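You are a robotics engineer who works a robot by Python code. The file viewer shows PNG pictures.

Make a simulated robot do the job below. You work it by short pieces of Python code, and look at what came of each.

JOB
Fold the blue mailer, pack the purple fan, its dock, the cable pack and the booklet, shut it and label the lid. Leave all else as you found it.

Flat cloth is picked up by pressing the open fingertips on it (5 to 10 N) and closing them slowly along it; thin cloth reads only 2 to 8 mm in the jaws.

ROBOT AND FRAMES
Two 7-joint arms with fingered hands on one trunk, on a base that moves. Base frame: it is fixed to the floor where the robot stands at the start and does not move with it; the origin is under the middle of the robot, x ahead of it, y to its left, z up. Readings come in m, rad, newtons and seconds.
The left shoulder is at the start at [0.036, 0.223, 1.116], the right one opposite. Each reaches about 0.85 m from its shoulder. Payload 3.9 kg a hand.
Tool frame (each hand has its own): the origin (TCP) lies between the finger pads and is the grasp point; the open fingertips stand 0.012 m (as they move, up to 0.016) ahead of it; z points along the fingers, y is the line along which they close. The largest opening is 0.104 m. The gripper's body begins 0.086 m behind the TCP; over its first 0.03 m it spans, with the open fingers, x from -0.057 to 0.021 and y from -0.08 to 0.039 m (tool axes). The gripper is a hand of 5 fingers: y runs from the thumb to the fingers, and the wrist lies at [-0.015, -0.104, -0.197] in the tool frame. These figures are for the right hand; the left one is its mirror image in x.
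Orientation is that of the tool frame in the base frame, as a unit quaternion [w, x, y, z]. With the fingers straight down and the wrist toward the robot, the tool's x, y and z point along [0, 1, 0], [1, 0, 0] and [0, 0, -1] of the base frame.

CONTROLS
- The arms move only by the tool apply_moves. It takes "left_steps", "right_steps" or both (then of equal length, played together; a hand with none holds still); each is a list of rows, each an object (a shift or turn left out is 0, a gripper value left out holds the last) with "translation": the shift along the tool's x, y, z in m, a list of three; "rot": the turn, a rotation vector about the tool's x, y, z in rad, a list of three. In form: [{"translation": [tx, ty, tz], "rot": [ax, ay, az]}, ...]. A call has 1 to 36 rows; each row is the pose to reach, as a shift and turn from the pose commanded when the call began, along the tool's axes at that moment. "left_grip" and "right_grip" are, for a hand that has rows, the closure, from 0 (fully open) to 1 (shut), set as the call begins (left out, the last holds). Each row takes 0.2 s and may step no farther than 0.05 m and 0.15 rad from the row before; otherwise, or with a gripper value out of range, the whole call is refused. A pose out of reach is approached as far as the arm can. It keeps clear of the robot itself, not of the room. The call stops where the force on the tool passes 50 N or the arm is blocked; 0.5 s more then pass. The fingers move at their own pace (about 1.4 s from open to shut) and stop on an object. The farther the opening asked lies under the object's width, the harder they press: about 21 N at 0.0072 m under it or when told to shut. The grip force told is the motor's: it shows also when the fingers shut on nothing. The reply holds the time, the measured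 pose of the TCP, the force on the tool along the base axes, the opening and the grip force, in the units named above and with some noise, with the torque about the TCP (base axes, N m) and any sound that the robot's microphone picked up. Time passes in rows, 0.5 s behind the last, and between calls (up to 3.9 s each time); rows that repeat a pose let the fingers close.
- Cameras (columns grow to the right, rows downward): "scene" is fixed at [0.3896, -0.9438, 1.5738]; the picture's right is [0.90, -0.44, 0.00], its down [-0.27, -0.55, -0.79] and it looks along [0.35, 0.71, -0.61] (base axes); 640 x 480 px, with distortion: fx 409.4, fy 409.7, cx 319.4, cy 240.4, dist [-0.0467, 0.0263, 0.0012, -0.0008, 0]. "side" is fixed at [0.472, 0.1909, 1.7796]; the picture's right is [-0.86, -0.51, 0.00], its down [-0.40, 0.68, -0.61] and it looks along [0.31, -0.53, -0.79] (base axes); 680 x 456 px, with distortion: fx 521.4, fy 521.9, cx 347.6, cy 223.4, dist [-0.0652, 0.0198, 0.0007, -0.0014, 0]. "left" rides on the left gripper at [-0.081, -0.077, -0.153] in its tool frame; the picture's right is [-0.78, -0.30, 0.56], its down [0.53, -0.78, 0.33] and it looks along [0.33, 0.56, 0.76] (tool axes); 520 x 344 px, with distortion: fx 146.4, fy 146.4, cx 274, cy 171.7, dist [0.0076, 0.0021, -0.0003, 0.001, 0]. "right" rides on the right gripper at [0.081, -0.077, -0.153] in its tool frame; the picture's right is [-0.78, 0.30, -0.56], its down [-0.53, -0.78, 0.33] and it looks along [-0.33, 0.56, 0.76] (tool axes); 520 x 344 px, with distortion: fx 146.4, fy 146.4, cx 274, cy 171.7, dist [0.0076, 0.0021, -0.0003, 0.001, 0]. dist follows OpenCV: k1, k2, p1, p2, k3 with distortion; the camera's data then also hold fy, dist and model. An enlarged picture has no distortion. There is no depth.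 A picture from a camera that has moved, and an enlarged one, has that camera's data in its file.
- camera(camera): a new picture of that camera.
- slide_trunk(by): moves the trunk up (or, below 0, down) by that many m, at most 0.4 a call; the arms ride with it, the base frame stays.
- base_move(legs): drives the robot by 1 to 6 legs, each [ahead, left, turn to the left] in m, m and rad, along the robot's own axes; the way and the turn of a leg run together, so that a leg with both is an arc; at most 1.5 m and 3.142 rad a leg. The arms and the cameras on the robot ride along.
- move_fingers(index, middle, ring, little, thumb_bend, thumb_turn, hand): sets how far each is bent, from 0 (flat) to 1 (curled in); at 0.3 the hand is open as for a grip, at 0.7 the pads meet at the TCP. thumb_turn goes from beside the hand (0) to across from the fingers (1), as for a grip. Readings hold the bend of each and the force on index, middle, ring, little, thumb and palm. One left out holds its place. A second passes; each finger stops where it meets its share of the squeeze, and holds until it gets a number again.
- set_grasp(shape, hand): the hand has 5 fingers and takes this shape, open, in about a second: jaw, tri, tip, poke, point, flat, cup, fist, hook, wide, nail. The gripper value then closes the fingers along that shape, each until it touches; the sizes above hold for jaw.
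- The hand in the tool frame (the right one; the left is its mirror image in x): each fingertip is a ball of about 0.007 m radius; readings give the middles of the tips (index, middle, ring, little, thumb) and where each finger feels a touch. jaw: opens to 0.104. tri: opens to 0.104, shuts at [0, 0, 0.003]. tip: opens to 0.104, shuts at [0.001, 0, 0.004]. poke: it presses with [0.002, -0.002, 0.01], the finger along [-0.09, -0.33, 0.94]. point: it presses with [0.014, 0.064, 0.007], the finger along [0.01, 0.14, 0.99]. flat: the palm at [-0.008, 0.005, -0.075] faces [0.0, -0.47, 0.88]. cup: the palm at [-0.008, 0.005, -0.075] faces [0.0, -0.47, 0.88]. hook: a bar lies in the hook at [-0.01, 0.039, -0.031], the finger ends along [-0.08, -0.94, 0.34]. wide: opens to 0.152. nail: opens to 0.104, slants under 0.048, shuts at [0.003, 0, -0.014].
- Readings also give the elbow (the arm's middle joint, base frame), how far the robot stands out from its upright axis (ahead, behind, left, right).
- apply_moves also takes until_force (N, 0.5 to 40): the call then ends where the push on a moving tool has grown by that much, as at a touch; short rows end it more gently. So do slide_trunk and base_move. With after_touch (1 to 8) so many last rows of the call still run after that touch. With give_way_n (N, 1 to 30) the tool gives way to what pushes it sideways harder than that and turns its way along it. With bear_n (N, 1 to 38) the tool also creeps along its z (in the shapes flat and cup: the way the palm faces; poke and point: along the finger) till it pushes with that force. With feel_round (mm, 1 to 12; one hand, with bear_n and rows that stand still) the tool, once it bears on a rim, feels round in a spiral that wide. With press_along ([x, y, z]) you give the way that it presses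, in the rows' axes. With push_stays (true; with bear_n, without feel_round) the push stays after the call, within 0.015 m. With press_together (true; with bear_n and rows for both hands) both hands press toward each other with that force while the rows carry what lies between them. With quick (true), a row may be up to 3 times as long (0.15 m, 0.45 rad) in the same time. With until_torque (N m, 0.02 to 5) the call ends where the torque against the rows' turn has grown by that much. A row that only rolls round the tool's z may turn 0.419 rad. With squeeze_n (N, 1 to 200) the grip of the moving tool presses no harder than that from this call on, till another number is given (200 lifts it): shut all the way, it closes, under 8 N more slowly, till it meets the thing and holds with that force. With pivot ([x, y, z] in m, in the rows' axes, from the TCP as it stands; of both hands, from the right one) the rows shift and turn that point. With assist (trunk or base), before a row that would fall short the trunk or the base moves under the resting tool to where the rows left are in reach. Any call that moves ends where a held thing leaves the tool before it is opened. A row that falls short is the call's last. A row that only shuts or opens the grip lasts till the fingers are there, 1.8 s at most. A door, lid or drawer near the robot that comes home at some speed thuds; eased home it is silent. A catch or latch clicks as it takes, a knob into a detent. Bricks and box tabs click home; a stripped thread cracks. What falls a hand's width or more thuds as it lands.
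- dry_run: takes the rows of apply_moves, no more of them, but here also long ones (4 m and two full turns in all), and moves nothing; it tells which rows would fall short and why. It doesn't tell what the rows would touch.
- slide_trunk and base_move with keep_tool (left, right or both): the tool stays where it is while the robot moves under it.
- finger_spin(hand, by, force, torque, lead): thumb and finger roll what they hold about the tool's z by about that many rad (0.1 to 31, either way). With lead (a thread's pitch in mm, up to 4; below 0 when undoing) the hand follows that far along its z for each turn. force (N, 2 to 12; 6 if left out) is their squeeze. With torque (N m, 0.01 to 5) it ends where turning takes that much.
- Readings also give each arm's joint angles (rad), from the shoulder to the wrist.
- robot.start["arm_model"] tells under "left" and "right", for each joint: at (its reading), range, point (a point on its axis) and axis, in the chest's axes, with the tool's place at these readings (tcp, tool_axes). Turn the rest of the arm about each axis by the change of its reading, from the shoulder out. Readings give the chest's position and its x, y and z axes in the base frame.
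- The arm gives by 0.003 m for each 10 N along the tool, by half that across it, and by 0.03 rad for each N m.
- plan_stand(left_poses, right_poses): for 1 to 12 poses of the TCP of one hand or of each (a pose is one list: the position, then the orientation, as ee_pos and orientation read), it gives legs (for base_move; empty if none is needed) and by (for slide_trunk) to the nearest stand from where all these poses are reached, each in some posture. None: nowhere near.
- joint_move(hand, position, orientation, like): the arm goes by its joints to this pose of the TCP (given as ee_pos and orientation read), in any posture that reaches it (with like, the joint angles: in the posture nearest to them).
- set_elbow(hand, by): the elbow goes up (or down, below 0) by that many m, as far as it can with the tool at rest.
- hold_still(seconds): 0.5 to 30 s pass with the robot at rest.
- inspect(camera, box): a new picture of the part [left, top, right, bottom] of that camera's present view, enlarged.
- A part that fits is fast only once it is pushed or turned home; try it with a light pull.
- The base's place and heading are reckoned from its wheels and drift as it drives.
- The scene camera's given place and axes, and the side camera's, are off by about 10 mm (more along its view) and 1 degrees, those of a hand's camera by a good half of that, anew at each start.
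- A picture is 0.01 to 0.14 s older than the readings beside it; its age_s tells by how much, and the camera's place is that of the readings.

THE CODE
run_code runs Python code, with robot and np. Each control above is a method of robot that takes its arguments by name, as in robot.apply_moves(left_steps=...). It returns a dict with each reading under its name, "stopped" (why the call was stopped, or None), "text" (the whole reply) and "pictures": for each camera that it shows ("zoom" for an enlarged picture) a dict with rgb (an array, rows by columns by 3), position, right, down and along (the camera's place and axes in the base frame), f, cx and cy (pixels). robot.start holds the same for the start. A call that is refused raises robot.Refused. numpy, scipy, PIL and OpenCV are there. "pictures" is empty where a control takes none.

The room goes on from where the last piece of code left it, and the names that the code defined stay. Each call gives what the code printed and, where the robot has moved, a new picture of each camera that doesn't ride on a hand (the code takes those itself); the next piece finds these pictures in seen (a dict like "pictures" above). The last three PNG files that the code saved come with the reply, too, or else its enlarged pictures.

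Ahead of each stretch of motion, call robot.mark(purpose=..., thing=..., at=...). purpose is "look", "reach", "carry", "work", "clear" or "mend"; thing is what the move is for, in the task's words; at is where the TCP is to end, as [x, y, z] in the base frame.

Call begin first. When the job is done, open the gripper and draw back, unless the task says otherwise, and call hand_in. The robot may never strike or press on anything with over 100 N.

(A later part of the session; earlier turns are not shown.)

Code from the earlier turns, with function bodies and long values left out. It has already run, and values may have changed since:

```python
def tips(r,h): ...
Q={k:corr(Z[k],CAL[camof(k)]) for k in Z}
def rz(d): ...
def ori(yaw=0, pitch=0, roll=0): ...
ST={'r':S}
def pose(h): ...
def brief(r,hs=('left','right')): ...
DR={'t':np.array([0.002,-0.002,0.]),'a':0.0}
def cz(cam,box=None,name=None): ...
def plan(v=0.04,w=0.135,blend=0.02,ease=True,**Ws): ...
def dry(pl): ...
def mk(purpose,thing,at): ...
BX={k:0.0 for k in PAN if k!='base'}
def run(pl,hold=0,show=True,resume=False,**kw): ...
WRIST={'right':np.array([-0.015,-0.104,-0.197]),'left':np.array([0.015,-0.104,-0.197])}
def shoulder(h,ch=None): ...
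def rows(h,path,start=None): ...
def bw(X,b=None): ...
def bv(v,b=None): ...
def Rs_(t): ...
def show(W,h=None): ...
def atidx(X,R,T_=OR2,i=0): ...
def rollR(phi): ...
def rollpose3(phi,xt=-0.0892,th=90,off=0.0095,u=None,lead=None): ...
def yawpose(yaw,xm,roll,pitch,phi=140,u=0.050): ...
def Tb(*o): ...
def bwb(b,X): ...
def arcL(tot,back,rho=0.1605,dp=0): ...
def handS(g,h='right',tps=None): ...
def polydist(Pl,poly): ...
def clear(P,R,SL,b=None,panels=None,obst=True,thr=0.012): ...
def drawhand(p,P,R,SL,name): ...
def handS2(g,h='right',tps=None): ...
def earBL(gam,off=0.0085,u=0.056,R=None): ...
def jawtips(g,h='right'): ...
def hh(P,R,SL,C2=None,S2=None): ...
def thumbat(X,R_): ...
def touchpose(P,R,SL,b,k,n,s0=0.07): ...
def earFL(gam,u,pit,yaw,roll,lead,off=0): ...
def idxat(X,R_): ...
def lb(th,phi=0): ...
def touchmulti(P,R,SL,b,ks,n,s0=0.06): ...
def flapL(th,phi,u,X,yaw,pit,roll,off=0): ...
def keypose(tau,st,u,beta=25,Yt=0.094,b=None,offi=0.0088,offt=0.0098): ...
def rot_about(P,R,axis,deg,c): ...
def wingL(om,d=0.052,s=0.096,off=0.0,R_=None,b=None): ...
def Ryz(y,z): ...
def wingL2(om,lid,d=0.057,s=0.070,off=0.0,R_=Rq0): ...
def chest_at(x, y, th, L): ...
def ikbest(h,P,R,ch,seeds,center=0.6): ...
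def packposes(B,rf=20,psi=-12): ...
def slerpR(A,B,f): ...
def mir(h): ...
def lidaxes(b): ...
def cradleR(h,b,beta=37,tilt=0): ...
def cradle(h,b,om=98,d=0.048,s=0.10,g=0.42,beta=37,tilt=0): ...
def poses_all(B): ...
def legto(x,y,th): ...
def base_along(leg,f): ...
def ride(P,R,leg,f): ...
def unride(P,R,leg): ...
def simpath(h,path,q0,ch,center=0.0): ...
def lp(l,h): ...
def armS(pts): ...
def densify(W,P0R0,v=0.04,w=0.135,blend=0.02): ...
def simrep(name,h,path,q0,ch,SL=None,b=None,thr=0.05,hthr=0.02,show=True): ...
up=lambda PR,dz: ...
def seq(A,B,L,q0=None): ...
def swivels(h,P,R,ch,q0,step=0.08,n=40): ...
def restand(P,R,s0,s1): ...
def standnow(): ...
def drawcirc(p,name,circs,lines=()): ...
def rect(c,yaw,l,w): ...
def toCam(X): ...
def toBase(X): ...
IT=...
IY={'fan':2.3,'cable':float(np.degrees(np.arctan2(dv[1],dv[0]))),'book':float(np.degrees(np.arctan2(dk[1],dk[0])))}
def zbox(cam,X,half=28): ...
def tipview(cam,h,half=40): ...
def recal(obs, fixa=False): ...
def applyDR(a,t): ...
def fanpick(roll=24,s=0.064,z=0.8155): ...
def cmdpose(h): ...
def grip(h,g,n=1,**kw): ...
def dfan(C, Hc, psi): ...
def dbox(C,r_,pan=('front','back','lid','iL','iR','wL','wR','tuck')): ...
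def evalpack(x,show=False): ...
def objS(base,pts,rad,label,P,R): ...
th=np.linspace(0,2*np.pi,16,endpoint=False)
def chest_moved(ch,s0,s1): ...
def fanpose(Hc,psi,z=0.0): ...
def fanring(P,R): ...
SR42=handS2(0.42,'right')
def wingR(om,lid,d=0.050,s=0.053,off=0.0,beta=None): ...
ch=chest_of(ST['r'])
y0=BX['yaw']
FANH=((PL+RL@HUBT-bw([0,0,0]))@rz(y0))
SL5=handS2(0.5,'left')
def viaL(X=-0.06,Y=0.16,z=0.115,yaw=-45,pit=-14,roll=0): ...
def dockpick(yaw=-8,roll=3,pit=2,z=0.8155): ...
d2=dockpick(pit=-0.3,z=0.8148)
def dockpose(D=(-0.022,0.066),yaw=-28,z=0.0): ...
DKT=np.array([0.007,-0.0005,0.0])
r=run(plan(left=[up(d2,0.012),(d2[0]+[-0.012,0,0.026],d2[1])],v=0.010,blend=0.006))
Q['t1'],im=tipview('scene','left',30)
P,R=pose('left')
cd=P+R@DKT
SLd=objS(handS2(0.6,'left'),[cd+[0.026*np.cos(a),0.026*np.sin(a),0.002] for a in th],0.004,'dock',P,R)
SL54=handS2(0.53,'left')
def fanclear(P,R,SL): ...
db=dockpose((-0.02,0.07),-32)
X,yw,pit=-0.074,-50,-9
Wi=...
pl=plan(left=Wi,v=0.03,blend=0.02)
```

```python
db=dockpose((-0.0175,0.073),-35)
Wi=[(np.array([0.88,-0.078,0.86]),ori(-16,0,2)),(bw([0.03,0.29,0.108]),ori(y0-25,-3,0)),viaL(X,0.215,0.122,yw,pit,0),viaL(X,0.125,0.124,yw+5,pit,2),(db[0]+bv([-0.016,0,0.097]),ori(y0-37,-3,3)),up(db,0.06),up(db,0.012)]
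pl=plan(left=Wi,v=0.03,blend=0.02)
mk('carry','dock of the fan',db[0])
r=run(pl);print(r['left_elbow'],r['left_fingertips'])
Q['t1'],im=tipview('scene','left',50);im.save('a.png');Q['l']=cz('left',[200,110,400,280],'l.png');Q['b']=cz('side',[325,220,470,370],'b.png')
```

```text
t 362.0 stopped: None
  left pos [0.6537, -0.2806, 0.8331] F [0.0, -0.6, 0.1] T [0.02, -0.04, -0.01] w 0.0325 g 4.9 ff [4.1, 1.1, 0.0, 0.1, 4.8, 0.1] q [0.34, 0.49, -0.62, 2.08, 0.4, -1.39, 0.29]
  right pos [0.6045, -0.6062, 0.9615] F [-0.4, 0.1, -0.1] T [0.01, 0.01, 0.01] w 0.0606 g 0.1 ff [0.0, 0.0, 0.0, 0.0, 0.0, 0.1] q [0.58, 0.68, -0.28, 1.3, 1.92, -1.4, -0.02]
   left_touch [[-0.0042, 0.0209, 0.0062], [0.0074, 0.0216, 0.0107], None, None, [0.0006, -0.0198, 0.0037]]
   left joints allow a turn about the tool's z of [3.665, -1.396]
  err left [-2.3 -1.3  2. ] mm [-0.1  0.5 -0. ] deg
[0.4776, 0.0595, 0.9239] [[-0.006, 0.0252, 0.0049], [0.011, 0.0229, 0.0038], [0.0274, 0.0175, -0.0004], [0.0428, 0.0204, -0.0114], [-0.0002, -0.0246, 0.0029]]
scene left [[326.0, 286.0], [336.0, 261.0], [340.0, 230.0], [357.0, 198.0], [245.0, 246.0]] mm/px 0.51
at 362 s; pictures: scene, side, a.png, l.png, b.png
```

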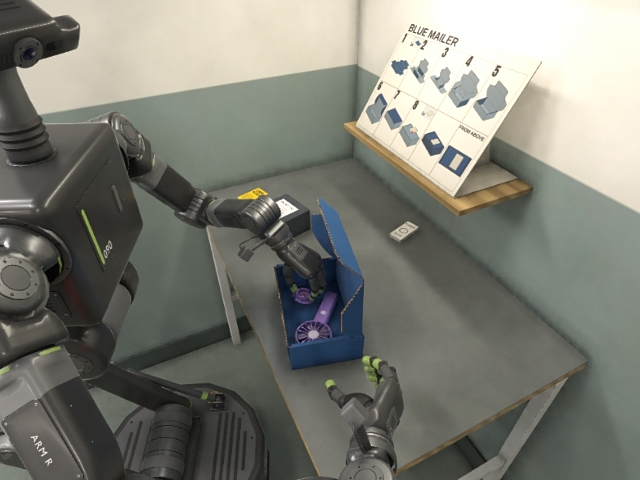

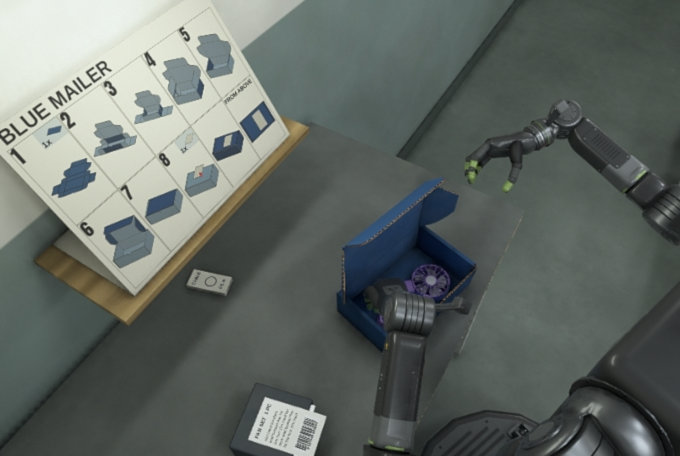

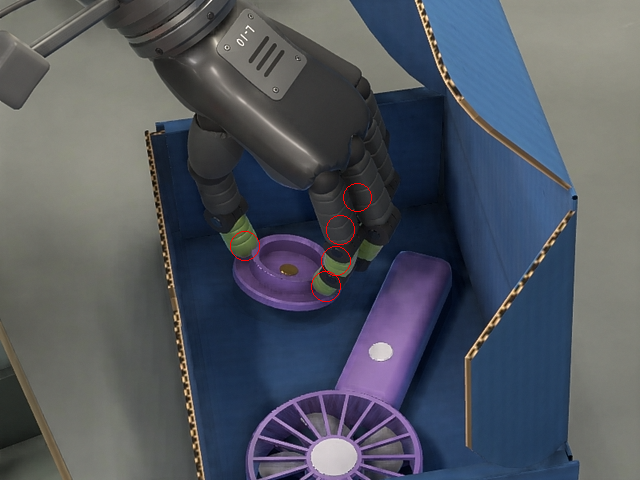

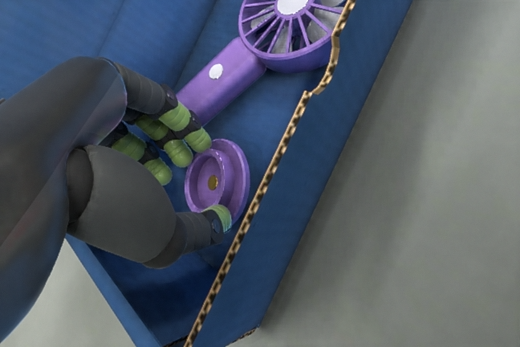

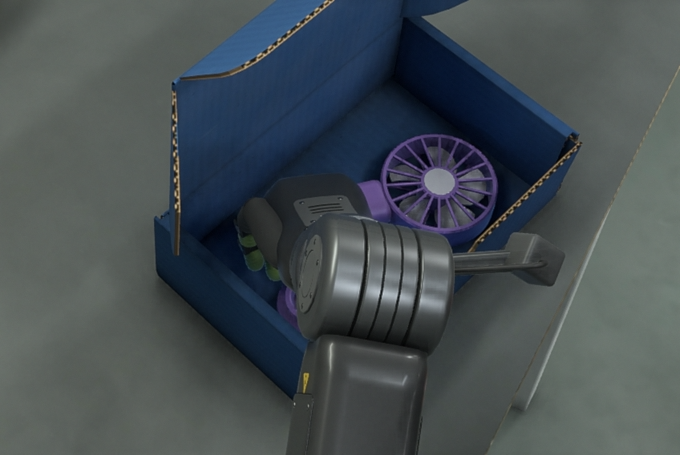

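```python
r=run(plan(left=[up(db,0.0005)],v=0.006),until_force=2.0,show=False);brief(r,('left',))
mk('clear','dock of the fan',db[0]+[0,0,0.09])
r=grip('left',0.52,n=3,squeeze_n=10)
Q['t1'],im=tipview('scene','left',50);im.save('a.png')
cbl=toBase(IT['cable']);ycb=IY['cable']+DR['a'];print(cbl,ycb)
def cablepick(roll=38,pit=5,s=0.004,zi=0.8085):
    R=ori(ycb-90,pit,roll);tp=jawtips(0.6,'left')@R.T;P=cbl+rz(ycb)@[s,0,0]-(tp[0]+tp[4])/2;P[2]=zi-tp[0,2];return P,R
SL38=handS2(0.4,'left')
for roll in(30,35,40):
    cp=cablepick(roll);print(roll,cp[0].round(4),(cp[0]+jawtips(0.6,'left')@cp[1].T)[:,2].round(4),(cp[0]+jawtips(0.4,'left')@cp[1].T)[:,2].round(4))
    PL,RL=pose('left')
    Wc=[(PL+[0,0,0.05],RL),(PL+[0,0,0.097]+bv([-0.016,0,0]),ori(y0-40,-3,3)),viaL(X,0.125,0.122,-52,-9,3),viaL(X,0.215,0.12,-58,-9,5),(bw([0.04,0.29,0.105]),ori(y0-58,0,20)),(np.array([0.95,-0.125,0.865]),cp[1]),(cp[0]+[-0.012,0,0.026],cp[1]),cp]
    pl=plan(left=Wc,v=0.036,blend=0.02)
    q=simrep('toCab','left',pl['left'],ST['r']['left_joint angles'],ch,SL5,BX,thr=0.06,hthr=0.03)
```

```text
STOP stopped in row 3 (left hand): the force on the tool changed by as much as was asked; the commanded pose now lies on the row's line, as far along as the tool got
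t 363.2 stopped: stopped in row 3 (left hand): the force on the tool changed by as much as was asked; the commanded pose now lies on the row's line, as far along as the tool got
  left pos [0.6545, -0.2817, 0.8277] F [0.0, 0.0, 0.4] T [-0.02, -0.03, -0.02] w 0.0292 g 4.2 ff [0.2, 0.0, 0.1, 0.1, 0.0, 0.0] q [0.32, 0.49, -0.63, 2.07, 0.38, -1.36, 0.29]
   left joints allow a turn about the tool's z of [3.665, -1.571]
   stopped in row 3 (left hand) the force on the tool changed by as much as was asked; the commanded pose now lies on the row's line, as far along as the tool got
t 365.1 stopped: None
  left pos [0.6531, -0.2808, 0.828] F [0.4, 0.4, 0.1] T [-0.03, -0.03, -0.01] w 0.0477 g 0.1 ff [0.0, 0.0, 0.0, 0.0, 0.1, 0.0] q [0.32, 0.49, -0.63, 2.08, 0.38, -1.36, 0.29]
   left_mean force [0.12, -0.05, 0.01]
   right_mean force [0.14, -0.21, -0.14]
   left joints allow a turn about the tool's z of [3.665, -1.571]
scene left [[328.0, 283.0], [342.0, 259.0], [355.0, 231.0], [371.0, 198.0], [222.0, 234.0]] mm/px 0.51
[ 1.0389 -0.1533  0.8124] 18.907446251600827
30 [ 1.0434 -0.1519  0.8131] [0.8085 0.8167 0.8284 0.8486 0.8081] [0.8095 0.8174 0.8293 0.8507 0.8075]
  toCab 21 err 0.010 margin 0.00 j4 wd 0.30-0.63 q [ 1.2  0.3 -0.3  0.   1.3 -0.7 -1.9] el [ 0.64 -0.06  1.1 ] {'base': ('f0', 29), 'front': ('thumb', 12), 'eFL': ('thumb', 26), 'oL': ('f0', 24), 'sL': ('thumb', 22), 'iL': ('thumb', 22), 'wL': ('f3', 24), 'shelf': ('wj', 15), 'board': ('wj', 47), 'table': ('thumb', 0)}
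35 [ 1.043  -0.152   0.8134] [0.8085 0.8179 0.8307 0.8513 0.8087] [0.8094 0.8187 0.8315 0.8533 0.8081]
  toCab 21 err 0.000 margin 0.22 j4 wd 0.30-0.63 q [ 1.1  0.3 -0.3  0.3  1.2 -0.6 -1.8] el [ 0.62 -0.04  1.06] {'base': ('f0', 29), 'front': ('thumb', 12), 'eFL': ('thumb', 26), 'oL': ('f0', 24), 'sL': ('thumb', 22), 'iL': ('thumb', 22), 'wL': ('f3', 24), 'shelf': ('wj', 30), 'table': ('thumb', 1)}
40 [ 1.0426 -0.1522  0.8138] [0.8085 0.8191 0.8328 0.8537 0.8093] [0.8093 0.8198 0.8336 0.8555 0.8088]
  toCab 21 err 0.000 margin 0.22 j4 wd 0.30-0.62 q [ 1.   0.4 -0.4  0.5  1.2 -0.6 -1.7] el [ 0.61 -0.02  1.03] {'base': ('f0', 29), 'front': ('thumb', 12), 'eFL': ('thumb', 26), 'oL': ('f0', 24), 'sL': ('thumb', 22), 'iL': ('thumb', 22), 'wL': ('f3', 24), 'shelf': ('wj', 46), 'table': ('thumb', 2)}
at 365 s; pictures: scene, side, a.png
```

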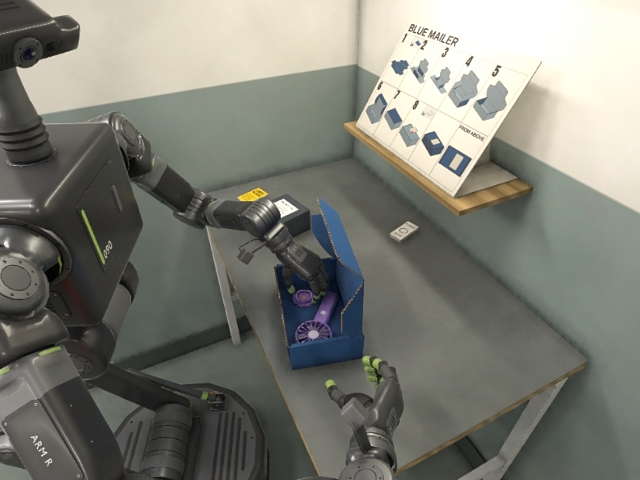

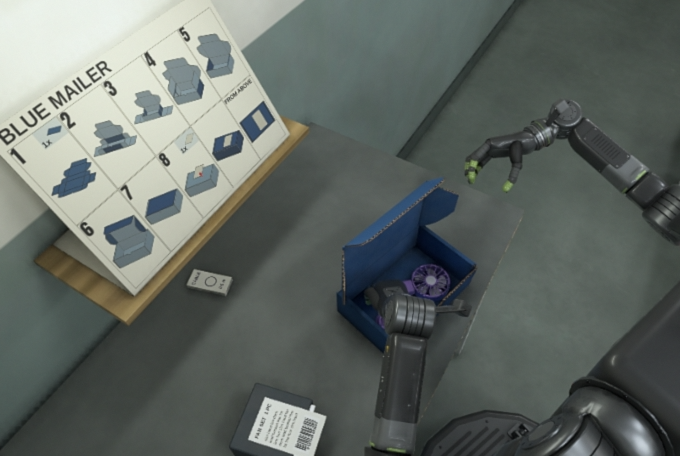

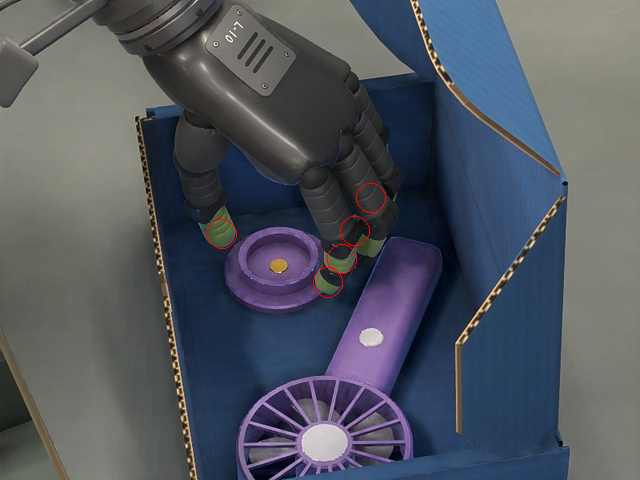

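```python
cp=cablepick(41,5.5,0.005)
Wc=[(PL+[0,0,0.045],RL),(PL+[0,0,0.09]+bv([-0.016,0,0]),ori(y0-40,-3,3)),viaL(X,0.125,0.122,-52,-9,3),viaL(X,0.215,0.12,-58,-9,5),(bw([0.04,0.29,0.105]),ori(y0-58,0,20)),(np.array([0.95,-0.13,0.865]),cp[1]),(cp[0]+[-0.010,-0.003,0.026],cp[1])]
pl=plan(left=Wc,v=0.036,blend=0.02)
q=simrep('toCab','left',pl['left']+[cp],ST['r']['left_joint angles'],ch,SL5,BX,thr=0.06,hthr=0.02)
t=robot.dry_run(left_steps=rows('left',pl['left']+[cp]))['text'];print(t);assert 'every row' in t
mk('reach','cable pack',cp[0])
r=run({'left':pl['left'][:5]},show=False);assert not r['stopped']
r=run({'left':pl['left'][5:]},left_grip=0.38,resume=True);print(r['left_elbow'])
Q['l']=cz('left',[200,110,400,280]);drawcirc(Q['l'],'l.png',[],[rect(cbl,ycb,0.09,0.0413)])
Q['t1'],im=tipview('scene','left',30);im.save('a.png')
```

```text
toCab 21 err 0.000 margin 0.22 j4 wd 0.30-0.62 q [ 1.   0.4 -0.4  0.5  1.2 -0.6 -1.7] el [ 0.61 -0.02  1.03] {'front': ('thumb', 12), 'shelf': ('wj', 39), 'table': ('thumb', 1)}
every row is in reach
left fingertips at the last pose, as now bent (base frame): [[1.05, -0.182, 0.809], [1.062, -0.178, 0.821], [1.071, -0.174, 0.835], [1.075, -0.174, 0.854], [1.036, -0.118, 0.809]]
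t 370.7 stopped: None
  left pos [1.0342, -0.1548, 0.8401] F [0.3, -1.2, -0.1] T [-0.01, 0.0, 0.0] w 0.0655 g 0.2 ff [0.0, 0.1, 0.0, 0.0, 0.1, 0.0] q [0.87, 0.44, -0.41, 0.77, 1.04, -0.64, -1.45]
  right pos [0.6048, -0.6067, 0.9616] F [-0.1, -0.4, 0.1] T [0.02, 0.01, 0.0] w 0.0606 g 0.1 ff [0.1, 0.0, 0.0, 0.0, 0.0, 0.1] q [0.58, 0.68, -0.28, 1.3, 1.92, -1.4, -0.02]
   left joints allow a turn about the tool's z of [0.524, -2.269]
  err left [0.8 0.  0.5] mm [0.1 0.2 0.2] deg
[0.5955, 0.0075, 1.0204]
scene left [[327.0, 311.0], [350.0, 273.0], [373.0, 231.0], [390.0, 185.0], [171.0, 214.0]] mm/px 0.37
at 371 s; pictures: scene, side, l.png, a.png
```

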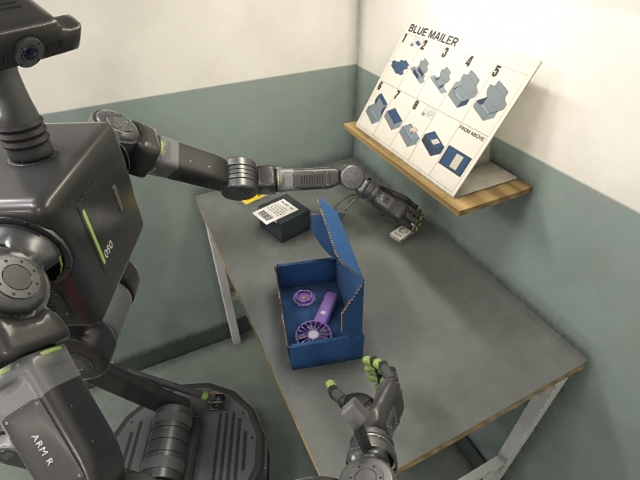

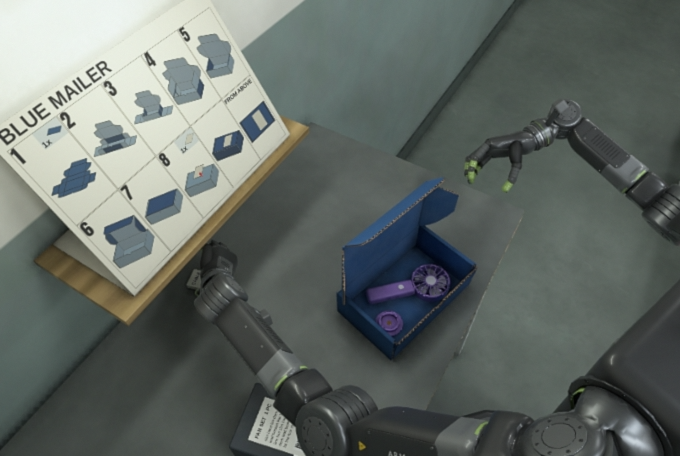

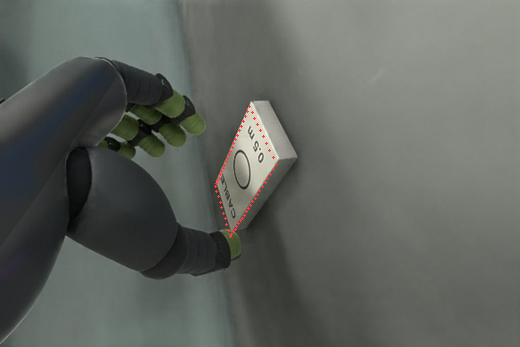

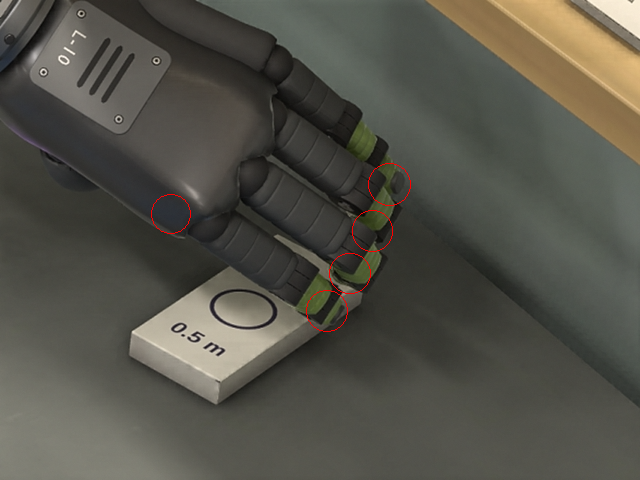

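```python
cp=cablepick(41,5.5,0.005,0.8078)
r=run(plan(left=[up(cp,0.006),cp],v=0.009,blend=0.004),until_force=2.5,show=False);brief(r,('left',));print(tips(r,'left').round(4))
r=grip('left',1.0,n=7,squeeze_n=15);print(tips(r,'left').round(4),r['left_fingertips'])
Q['l']=cz('left',[220,140,370,260],'l.png');Q['t1'],im=tipview('scene','left',30);im.save('a.png')
```

```text
t 372.4 stopped: None
  left pos [1.0441, -0.1537, 0.8138] F [-1.0, 0.3, 1.7] T [0.1, -0.01, 0.05] w 0.0659 g 0.0 ff [0.0, 0.1, 0.0, 0.1, 1.8, 0.1] q [0.94, 0.37, -0.36, 0.52, 1.19, -0.57, -1.74]
   left_touch [None, None, None, None, [-0.003, -0.0463, 0.0125]]
   left joints allow a turn about the tool's z of [0.175, -1.92]
[[ 1.0522 -0.1923  0.8102]
 [ 1.0641 -0.1876  0.8205]
 [ 1.0736 -0.1848  0.8351]
 [ 1.0773 -0.1852  0.855 ]
 [ 1.0358 -0.1137  0.8083]]
t 374.8 stopped: None
  left pos [1.044, -0.1533, 0.8134] F [0.3, -1.3, 1.9] T [-0.04, -0.03, 0.02] w 0.0301 g 14.6 ff [10.4, 5.2, 0.1, 0.0, 14.0, 0.0] q [0.94, 0.37, -0.36, 0.52, 1.19, -0.57, -1.74]
   left_mean force [-0.12, -0.29, 1.51]
   left_touch [[-0.0056, 0.0203, 0.0041], [0.0099, 0.017, 0.0122], None, None, [-0.0001, -0.0234, 0.0045]]
   right_mean force [-0.2, -0.02, -0.19]
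   left joints allow a turn about the tool's z of [0.175, -1.92]
[[ 1.0485 -0.1769  0.8075]
 [ 1.0598 -0.1695  0.8185]
 [ 1.0675 -0.159   0.8329]
 [ 1.0706 -0.1579  0.8516]
 [ 1.0377 -0.1261  0.8088]] [[-0.0064, 0.0234, 0.0047], [0.0107, 0.0201, 0.0046], [0.0282, 0.013, 0.0], [0.0429, 0.0142, -0.0119], [-0.0009, -0.0282, 0.0024]]
scene left [[328.0, 312.0], [345.0, 270.0], [351.0, 219.0], [363.0, 176.0], [229.0, 243.0]] mm/px 0.38
at 375 s; pictures: scene, side, l.png, a.png
```

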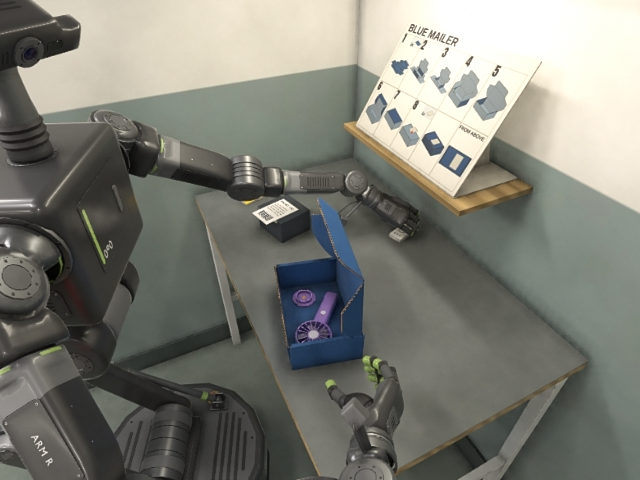

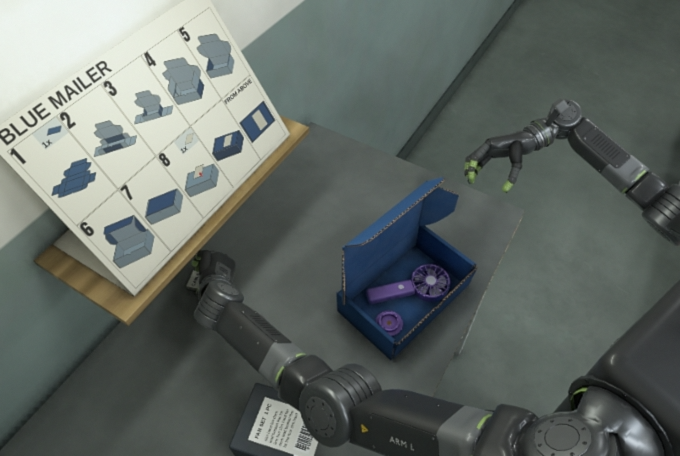

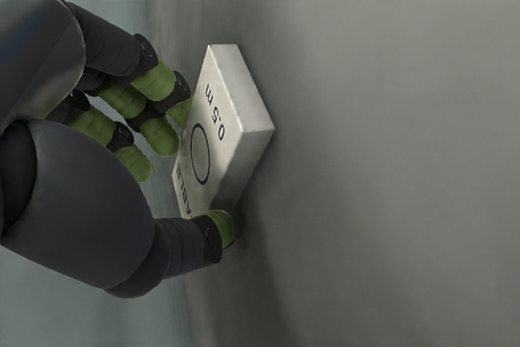

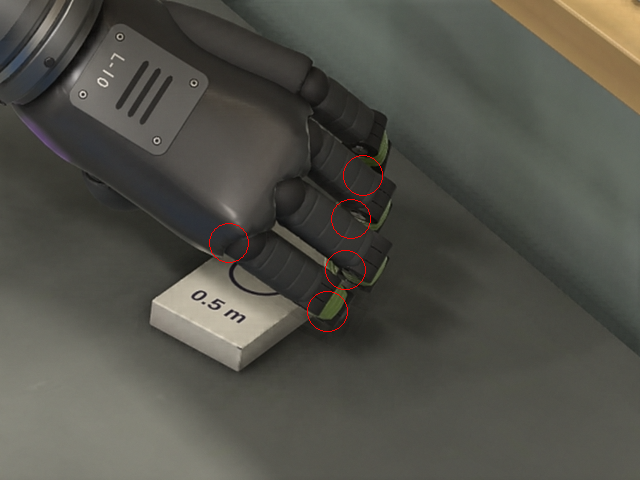

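```python
Pg,Rg=pose('left');CBT=(cbl*[1,1,0]+[0,0,0.806]-Pg)@Rg;CBR=Rg.T@rz(ycb)
mk('carry','cable pack',bw([-0.01,-0.045,0.04]))
r=run(plan(left=[(Pg+[-0.002,0,0.012],Rg),(Pg+[-0.018,0.002,0.028],Rg)],v=0.010,blend=0.006));print(r['left_fingertips'])
def cabrect(P,R,w=0.0063): return [P+R@CBT+R@CBR@[a*0.045,b*0.0206,w] for a,b in((1,1),(1,-1),(-1,-1),(-1,1))]
P,R=pose('left')
Q['l']=cz('left',[220,140,370,260]);drawcirc(Q['l'],'l.png',[],[cabrect(P,R)]);Q['a']=cz('scene',zbox('scene',P,30));drawcirc(Q['a'],'a.png',[],[cabrect(P,R)])
```

```text
t 376.3 stopped: None
  left pos [1.026, -0.1508, 0.8419] F [0.3, 0.4, -0.3] T [0.02, 0.0, -0.01] w 0.0293 g 10.5 ff [7.6, 4.2, 0.0, 0.0, 11.8, 0.0] q [0.83, 0.47, -0.4, 0.85, 1.02, -0.65, -1.42]
  right pos [0.6049, -0.6058, 0.9618] F [0.1, -0.7, -1.1] T [-0.01, 0.02, 0.01] w 0.0606 g 0.1 ff [0.0, 0.0, 0.0, 0.1, 0.0, 0.1] q [0.58, 0.68, -0.28, 1.3, 1.92, -1.4, -0.02]
   left_touch [[-0.0061, 0.0178, 0.0044], [0.0088, 0.0187, 0.0125], None, None, [0.0009, -0.0243, 0.0033]]
   left joints allow a turn about the tool's z of [0.698, -1.396]
  err left [0.  0.5 0.5] mm [ 0.1  0.  -0.1] deg
[[-0.0071, 0.0232, 0.0051], [0.0107, 0.0191, 0.0046], [0.0282, 0.013, 0.0], [0.0429, 0.0142, -0.0119], [0.0004, -0.0294, 0.0034]]
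at 376 s; pictures: scene, side, l.png, a.png
```

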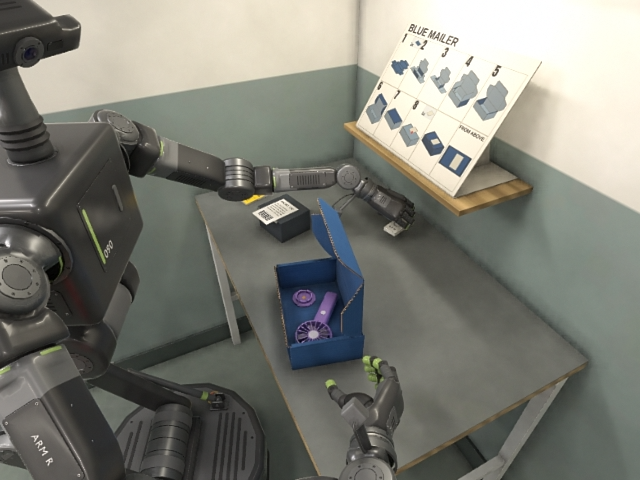

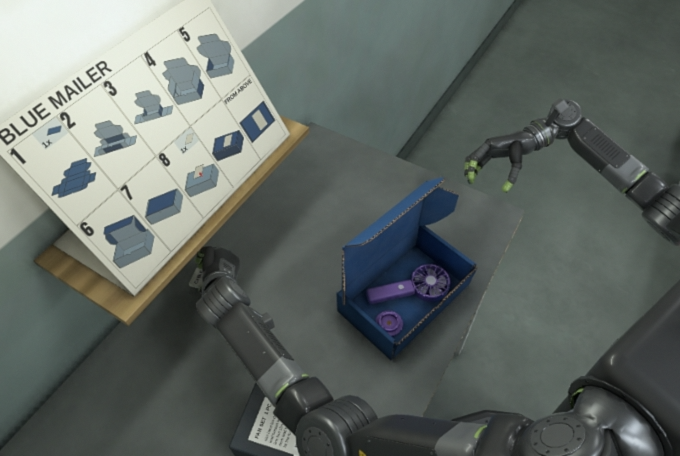

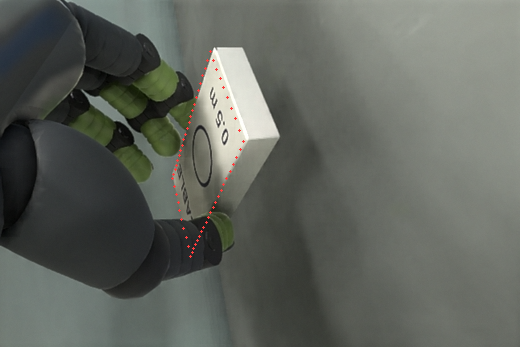

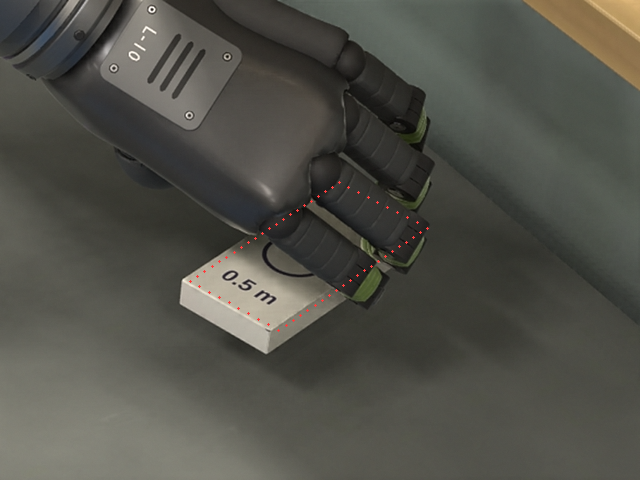

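```python
P,R=pose('left')
CBT=CBT+Rg.T@rz(ycb)@[-0.002,0.0005,0]
cpts=[P+R@CBT+R@CBR@[a,b,0] for a in np.linspace(-0.0387,0.0387,7) for b in(-0.0143,0,0.0143)]
SLc=objS(handS2(0.62,'left'),cpts,0.0063,'pack',P,R);SL48=handS2(0.46,'left')
def cabpose(C,yaw,z=0.0):
    R=rz(y0+yaw+90)@CBR.T;return (bw([C[0],C[1],0.0247+0.0063+z])-R@CBT,R)
for C,yw in(((-0.012,-0.047),-55),((-0.012,-0.047),-45),((-0.012,-0.047),-35),((-0.008,-0.045),-65)):
    cb=cabpose(C,yw);print(C,yw,clear(*cb,SL48,BX,thr=0.025,obst=False),clear(*cb,SLc,BX,thr=0.025,obst=False,panels=['front','iR','back']),hh(*cb,SL48,pose('right')[0]+SR42[0][:,:3]@pose('right')[1].T,SR42))
cb=cabpose((-0.012,-0.047),-50)
for ro,pit in((25,-6),(15,-6)):
    Wi=[(np.array([0.94,-0.125,0.87]),R),(bw([0.04,0.29,0.112]),ori(y0-58,0,25)),viaL(-0.07,0.215,0.126,-66,pit,ro),viaL(-0.07,0.115,0.126,-62,pit,ro),(cb[0]+bv([-0.012,0.02,0.078]),cb[1]),up(cb,0.045),up(cb,0.008)]
    pl=plan(left=Wi,v=0.032,blend=0.02)
    q=simrep('cabIn','left',pl['left'],ST['r']['left_joint angles'],ch,SLc,BX,thr=0.06,hthr=0.025)
    print([round(float(np.linalg.norm(p_+R_@WRIST['left']-shoulder('left'))),2) for p_,R_ in pl['left']])
```

```text
(-0.012, -0.047) -55 [('base', 'thumb', 24), ('front', 'thumb', 0), ('eFR', 'f0', 14), ('eBR', 'f0', 20), ('oR', 'palm', 16), ('sR', 'palm', 10), ('iR', 'palm', 10)] [('front', 'thumb', 1), ('iR', 'palm', 10)] ('palm', 'f0', 159)
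(-0.012, -0.047) -45 [('base', 'thumb', 24), ('front', 'thumb', -1), ('eFR', 'palm', 10), ('eBR', 'f0', 18), ('oR', 'palm', 11), ('sR', 'palm', 6), ('iR', 'palm', 6)] [('front', 'thumb', 0), ('iR', 'palm', 6)] ('palm', 'f0', 153)
(-0.012, -0.047) -35 [('base', 'thumb', 24), ('front', 'thumb', -2), ('eFR', 'palm', 8), ('eBR', 'f0', 18), ('oR', 'palm', 7), ('sR', 'palm', 3), ('iR', 'palm', 3)] [('front', 'thumb', 0), ('iR', 'palm', 3)] ('palm', 'f0', 148)
(-0.008, -0.045) -65 [('base', 'thumb', 24), ('front', 'thumb', 6), ('eFR', 'f0', 17), ('eBR', 'f0', 23), ('oR', 'f0', 19), ('sR', 'f0', 16), ('iR', 'f0', 13)] [('front', 'thumb', 6), ('iR', 'f0', 16)] ('f3', 'f0', 161)
  cabIn 24 err 0.000 margin 0.03 j4 wd 0.24-0.58 q [ 0.5  0.2 -1.1  1.9 -0.3 -1.4  0.1] el [ 0.48 -0.04  0.91] {'shelf': ('wj', 47), 'oL': ('pack', 23), 'sL': ('pack', 23), 'iL': ('pack', 24), 'front': ('thumb', 5), 'table': ('upper', 58), 'oR': ('palm', 17), 'sR': ('palm', 13), 'iR': ('palm', 13), 'eFR': ('palm', 18), 'eBR': ('f0', 24)}
[0.58, 0.55, 0.52, 0.49, 0.46, 0.44, 0.41, 0.39, 0.37, 0.34, 0.31, 0.28, 0.26, 0.24, 0.24, 0.25, 0.26, 0.27, 0.29, 0.31, 0.34, 0.37, 0.38, 0.39]
  cabIn 24 err 0.000 margin 0.13 j4 wd 0.27-0.58 q [ 0.5  0.2 -1.1  1.9 -0.3 -1.4  0.1] el [ 0.5  -0.03  0.92] {'shelf': ('wj', 47), 'eFL': ('pack', 22), 'oL': ('pack', 18), 'sL': ('pack', 18), 'iL': ('pack', 20), 'front': ('thumb', 5), 'oR': ('palm', 17), 'sR': ('palm', 13), 'iR': ('palm', 13), 'eFR': ('palm', 18), 'eBR': ('f0', 24)}
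[0.58, 0.55, 0.52, 0.49, 0.46, 0.44, 0.41, 0.39, 0.37, 0.34, 0.32, 0.3, 0.28, 0.27, 0.27, 0.27, 0.27, 0.28, 0.29, 0.31, 0.34, 0.37, 0.38, 0.39]
at 376 s; pictures: none, as the robot has not moved
```

```python
res=[]
for cx in(-0.008,-0.004,0.0,0.004):
    for cy in(-0.058,-0.052,-0.046,-0.04):
        for yw in(-50,-60,-70,-80,-90):
            cb=cabpose((cx,cy),yw);c=clear(*cb,SL48,BX,thr=0.05,obst=False,panels=['front','back','lid','iR','wR','sR']);m=min(a[2] for a in c)
            res.append((m,round(float(np.hypot(cx-FANH[0],cy-FANH[1])),3),cx,cy,yw,min(c,key=lambda a:a[2])))
for a in sorted([a for a in res if a[1]<=0.028],reverse=True)[:6]: print(a)
cb=cabpose((-0.001,-0.046),-75)
for ro,pit,yv in((14,-14,-66),(18,-18,-70),(22,-22,-72)):
    Wi=[(np.array([0.94,-0.125,0.87]),R),(bw([0.04,0.29,0.116]),ori(y0-60,-3,25)),viaL(-0.066,0.215,0.132,yv,pit,ro),viaL(-0.066,0.115,0.132,yv,pit,ro),(cb[0]+bv([-0.015,0.025,0.082]),ori(y0-75,0,35)),up(cb,0.045),up(cb,0.008)]
    pl=plan(left=Wi,v=0.032,blend=0.02)
    q=simrep('cabIn','left',pl['left'],ST['r']['left_joint angles'],ch,SLc,BX,thr=0.06,hthr=0.025)
```

```text
(15, 0.026, 0.0, -0.046, -80, ('front', 'palm', 15))
(14, 0.027, 0.004, -0.052, -90, ('iR', 'f1', 14))
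(14, 0.026, 0.0, -0.046, -90, ('front', 'palm', 14))
(14, 0.023, 0.0, -0.052, -90, ('front', 'palm', 14))
(13, 0.026, 0.0, -0.046, -70, ('front', 'thumb', 13))
(12, 0.028, -0.004, -0.04, -80, ('front', 'palm', 12))
  cabIn 24 err 0.000 margin 0.18 j4 wd 0.29-0.58 q [ 0.5  0.4 -1.   2.   0.1 -1.  -0.3] el [0.5  0.02 0.93] {'shelf': ('wj', 47), 'wL': ('f3', 25), 'oL': ('pack', 22), 'sL': ('pack', 22), 'iL': ('pack', 24), 'sR': ('f0', 18), 'iR': ('f0', 17), 'front': ('thumb', 20), 'eFR': ('f0', 21), 'oR': ('f0', 23)}
  cabIn 24 err 0.000 margin 0.16 j4 wd 0.28-0.58 q [ 0.5  0.4 -1.   2.   0.1 -1.  -0.3] el [0.5  0.02 0.93] {'shelf': ('wj', 47), 'wL': ('f3', 24), 'oL': ('pack', 24), 'sL': ('pack', 24), 'sR': ('f0', 18), 'iR': ('f0', 17), 'front': ('thumb', 20), 'eFR': ('f0', 21), 'oR': ('f0', 23)}
  cabIn 24 err 0.000 margin 0.10 j6 wd 0.27-0.58 q [ 0.5  0.4 -1.   2.   0.1 -1.  -0.3] el [0.5  0.02 0.93] {'shelf': ('wj', 47), 'wL': ('f3', 24), 'sR': ('f0', 18), 'iR': ('f0', 17), 'front': ('thumb', 20), 'eFR': ('f0', 21), 'oR': ('f0', 23)}
at 376 s; pictures: none, as the robot has not moved
```

```python
cb=cabpose((-0.001,-0.047),-77);ro,pit,yv=14,-14,-66
Wi=[(np.array([0.94,-0.125,0.87]),R),(bw([0.04,0.29,0.116]),ori(y0-60,-3,25)),viaL(-0.066,0.215,0.132,yv,pit,ro),viaL(-0.066,0.115,0.132,yv,pit,ro),(cb[0]+bv([-0.015,0.025,0.082]),ori(y0-75,0,35)),up(cb,0.045),up(cb,0.010)]
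pl=plan(left=Wi,v=0.03,blend=0.02)
t=robot.dry_run(left_steps=rows('left',pl['left']))['text'];print(t);assert 'every row' in t
mk('carry','cable pack',cb[0])
r=run(pl);print(r['left_elbow'])
P,R=pose('left')
Q['l']=cz('left',[200,110,400,280]);drawcirc(Q['l'],'l.png',[],[cabrect(P,R)]);Q['a']=cz('scene',zbox('scene',P,50));drawcirc(Q['a'],'a.png',[],[cabrect(P,R)])
```

```text
every row is in reach
left fingertips at the last pose, as now bent (base frame): [[0.65, -0.421, 0.844], [0.664, -0.418, 0.856], [0.674, -0.411, 0.87], [0.678, -0.412, 0.889], [0.66, -0.369, 0.847]]
t 382.6 stopped: None
  left pos [0.6541, -0.3994, 0.8496] F [-0.4, -0.1, -0.5] T [0.02, -0.01, 0.01] w 0.0281 g 11.0 ff [6.8, 4.6, 0.1, 0.1, 11.1, 0.0] q [0.49, 0.41, -1.0, 1.98, 0.14, -0.98, -0.32]
  right pos [0.6043, -0.6064, 0.9618] F [-0.7, -0.9, 0.3] T [0.01, -0.01, 0.0] w 0.0606 g 0.1 ff [0.0, 0.0, 0.0, 0.0, 0.0, 0.0] q [0.59, 0.68, -0.28, 1.3, 1.92, -1.4, -0.02]
   left_touch [[-0.0054, 0.0194, 0.0042], [0.0092, 0.0186, 0.0123], None, None, [0.0016, -0.0232, 0.0037]]
   left joints allow a turn about the tool's z of [4.014, -0.873]
  err left [ 0.3 -2.9 -0.6] mm [-0.1 -0.1  0.3] deg
[0.5082, 0.0215, 0.9318]
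at 383 s; pictures: scene, side, l.png, a.png
```

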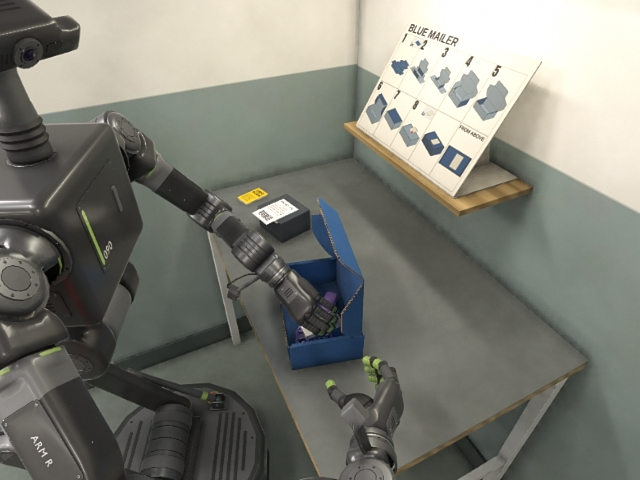

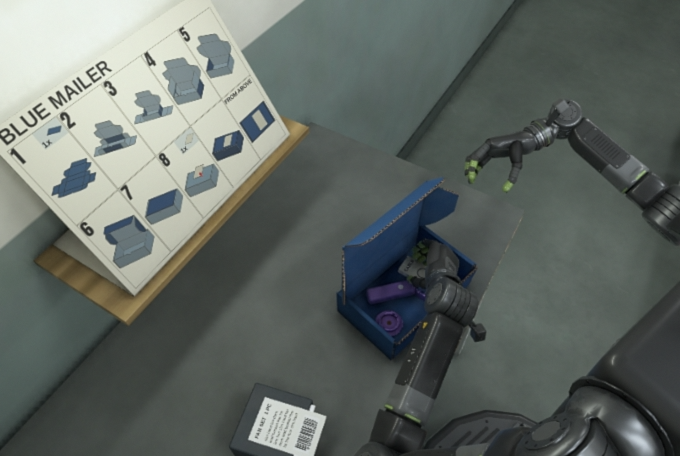

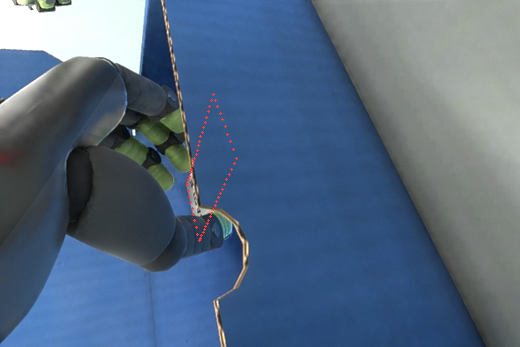

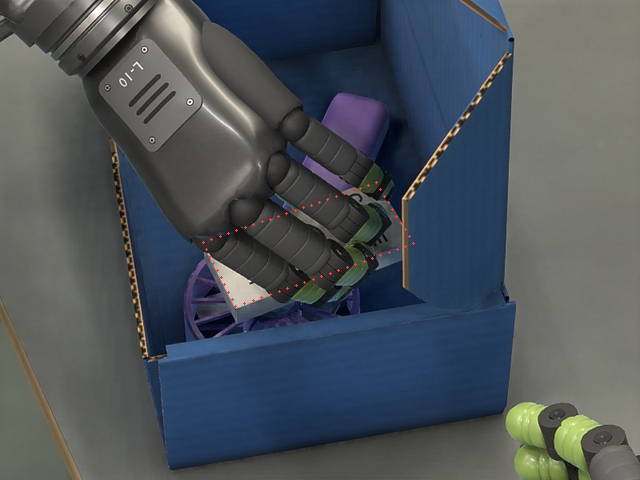

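```python
r=run(plan(left=[up(cb,0.0005)],v=0.005),until_force=1.5,show=False);brief(r,('left',))
PL,RL=cmdpose('left')
mk('clear','cable pack',PL+[0,0,0.08])
r=run({'left':[(PL,RL),(PL,RL),(PL+[0,0,0.001],RL),(PL+[0,0,0.002],RL)]},left_grip=0.46,show=False);brief(r,('left',))
P,R=pose('left');Q['a']=cz('scene',zbox('scene',P,50));drawcirc(Q['a'],'a.png',[],[cabrect(*cb)])
Q['ka']=cz('scene',[225,178,285,222]);bk=toBase(IT['book']);ybk=IY['book']+DR['a'];drawcirc(Q['ka'],'b.png',[],[rect(bk,ybk,0.0893,0.056)]);print(bk,ybk)
```

```text
t 383.4 stopped: None
  left pos [0.6543, -0.3963, 0.8404] F [0.4, 0.1, -1.0] T [0.0, -0.01, -0.01] w 0.0281 g 10.4 ff [6.7, 4.5, 0.0, 0.1, 11.2, 0.0] q [0.48, 0.42, -1.0, 1.96, 0.14, -0.95, -0.33]
   left_touch [[-0.0054, 0.0188, 0.0038], [0.009, 0.018, 0.0124], None, None, [0.0003, -0.0219, 0.0036]]
   left joints allow a turn about the tool's z of [4.014, -0.873]
t 385.6 stopped: None
  left pos [0.6542, -0.3958, 0.8425] F [-0.2, 0.1, 0.2] T [0.02, 0.01, 0.0] w 0.0564 g 0.0 ff [0.0, 0.1, 0.1, 0.0, 0.0, 0.0] q [0.48, 0.43, -1.0, 1.97, 0.14, -0.96, -0.33]
   left joints allow a turn about the tool's z of [4.014, -0.873]
[0.6842 0.2399 0.8075] 17.526465281704834
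at 386 s; pictures: scene, side, a.png, b.png
```

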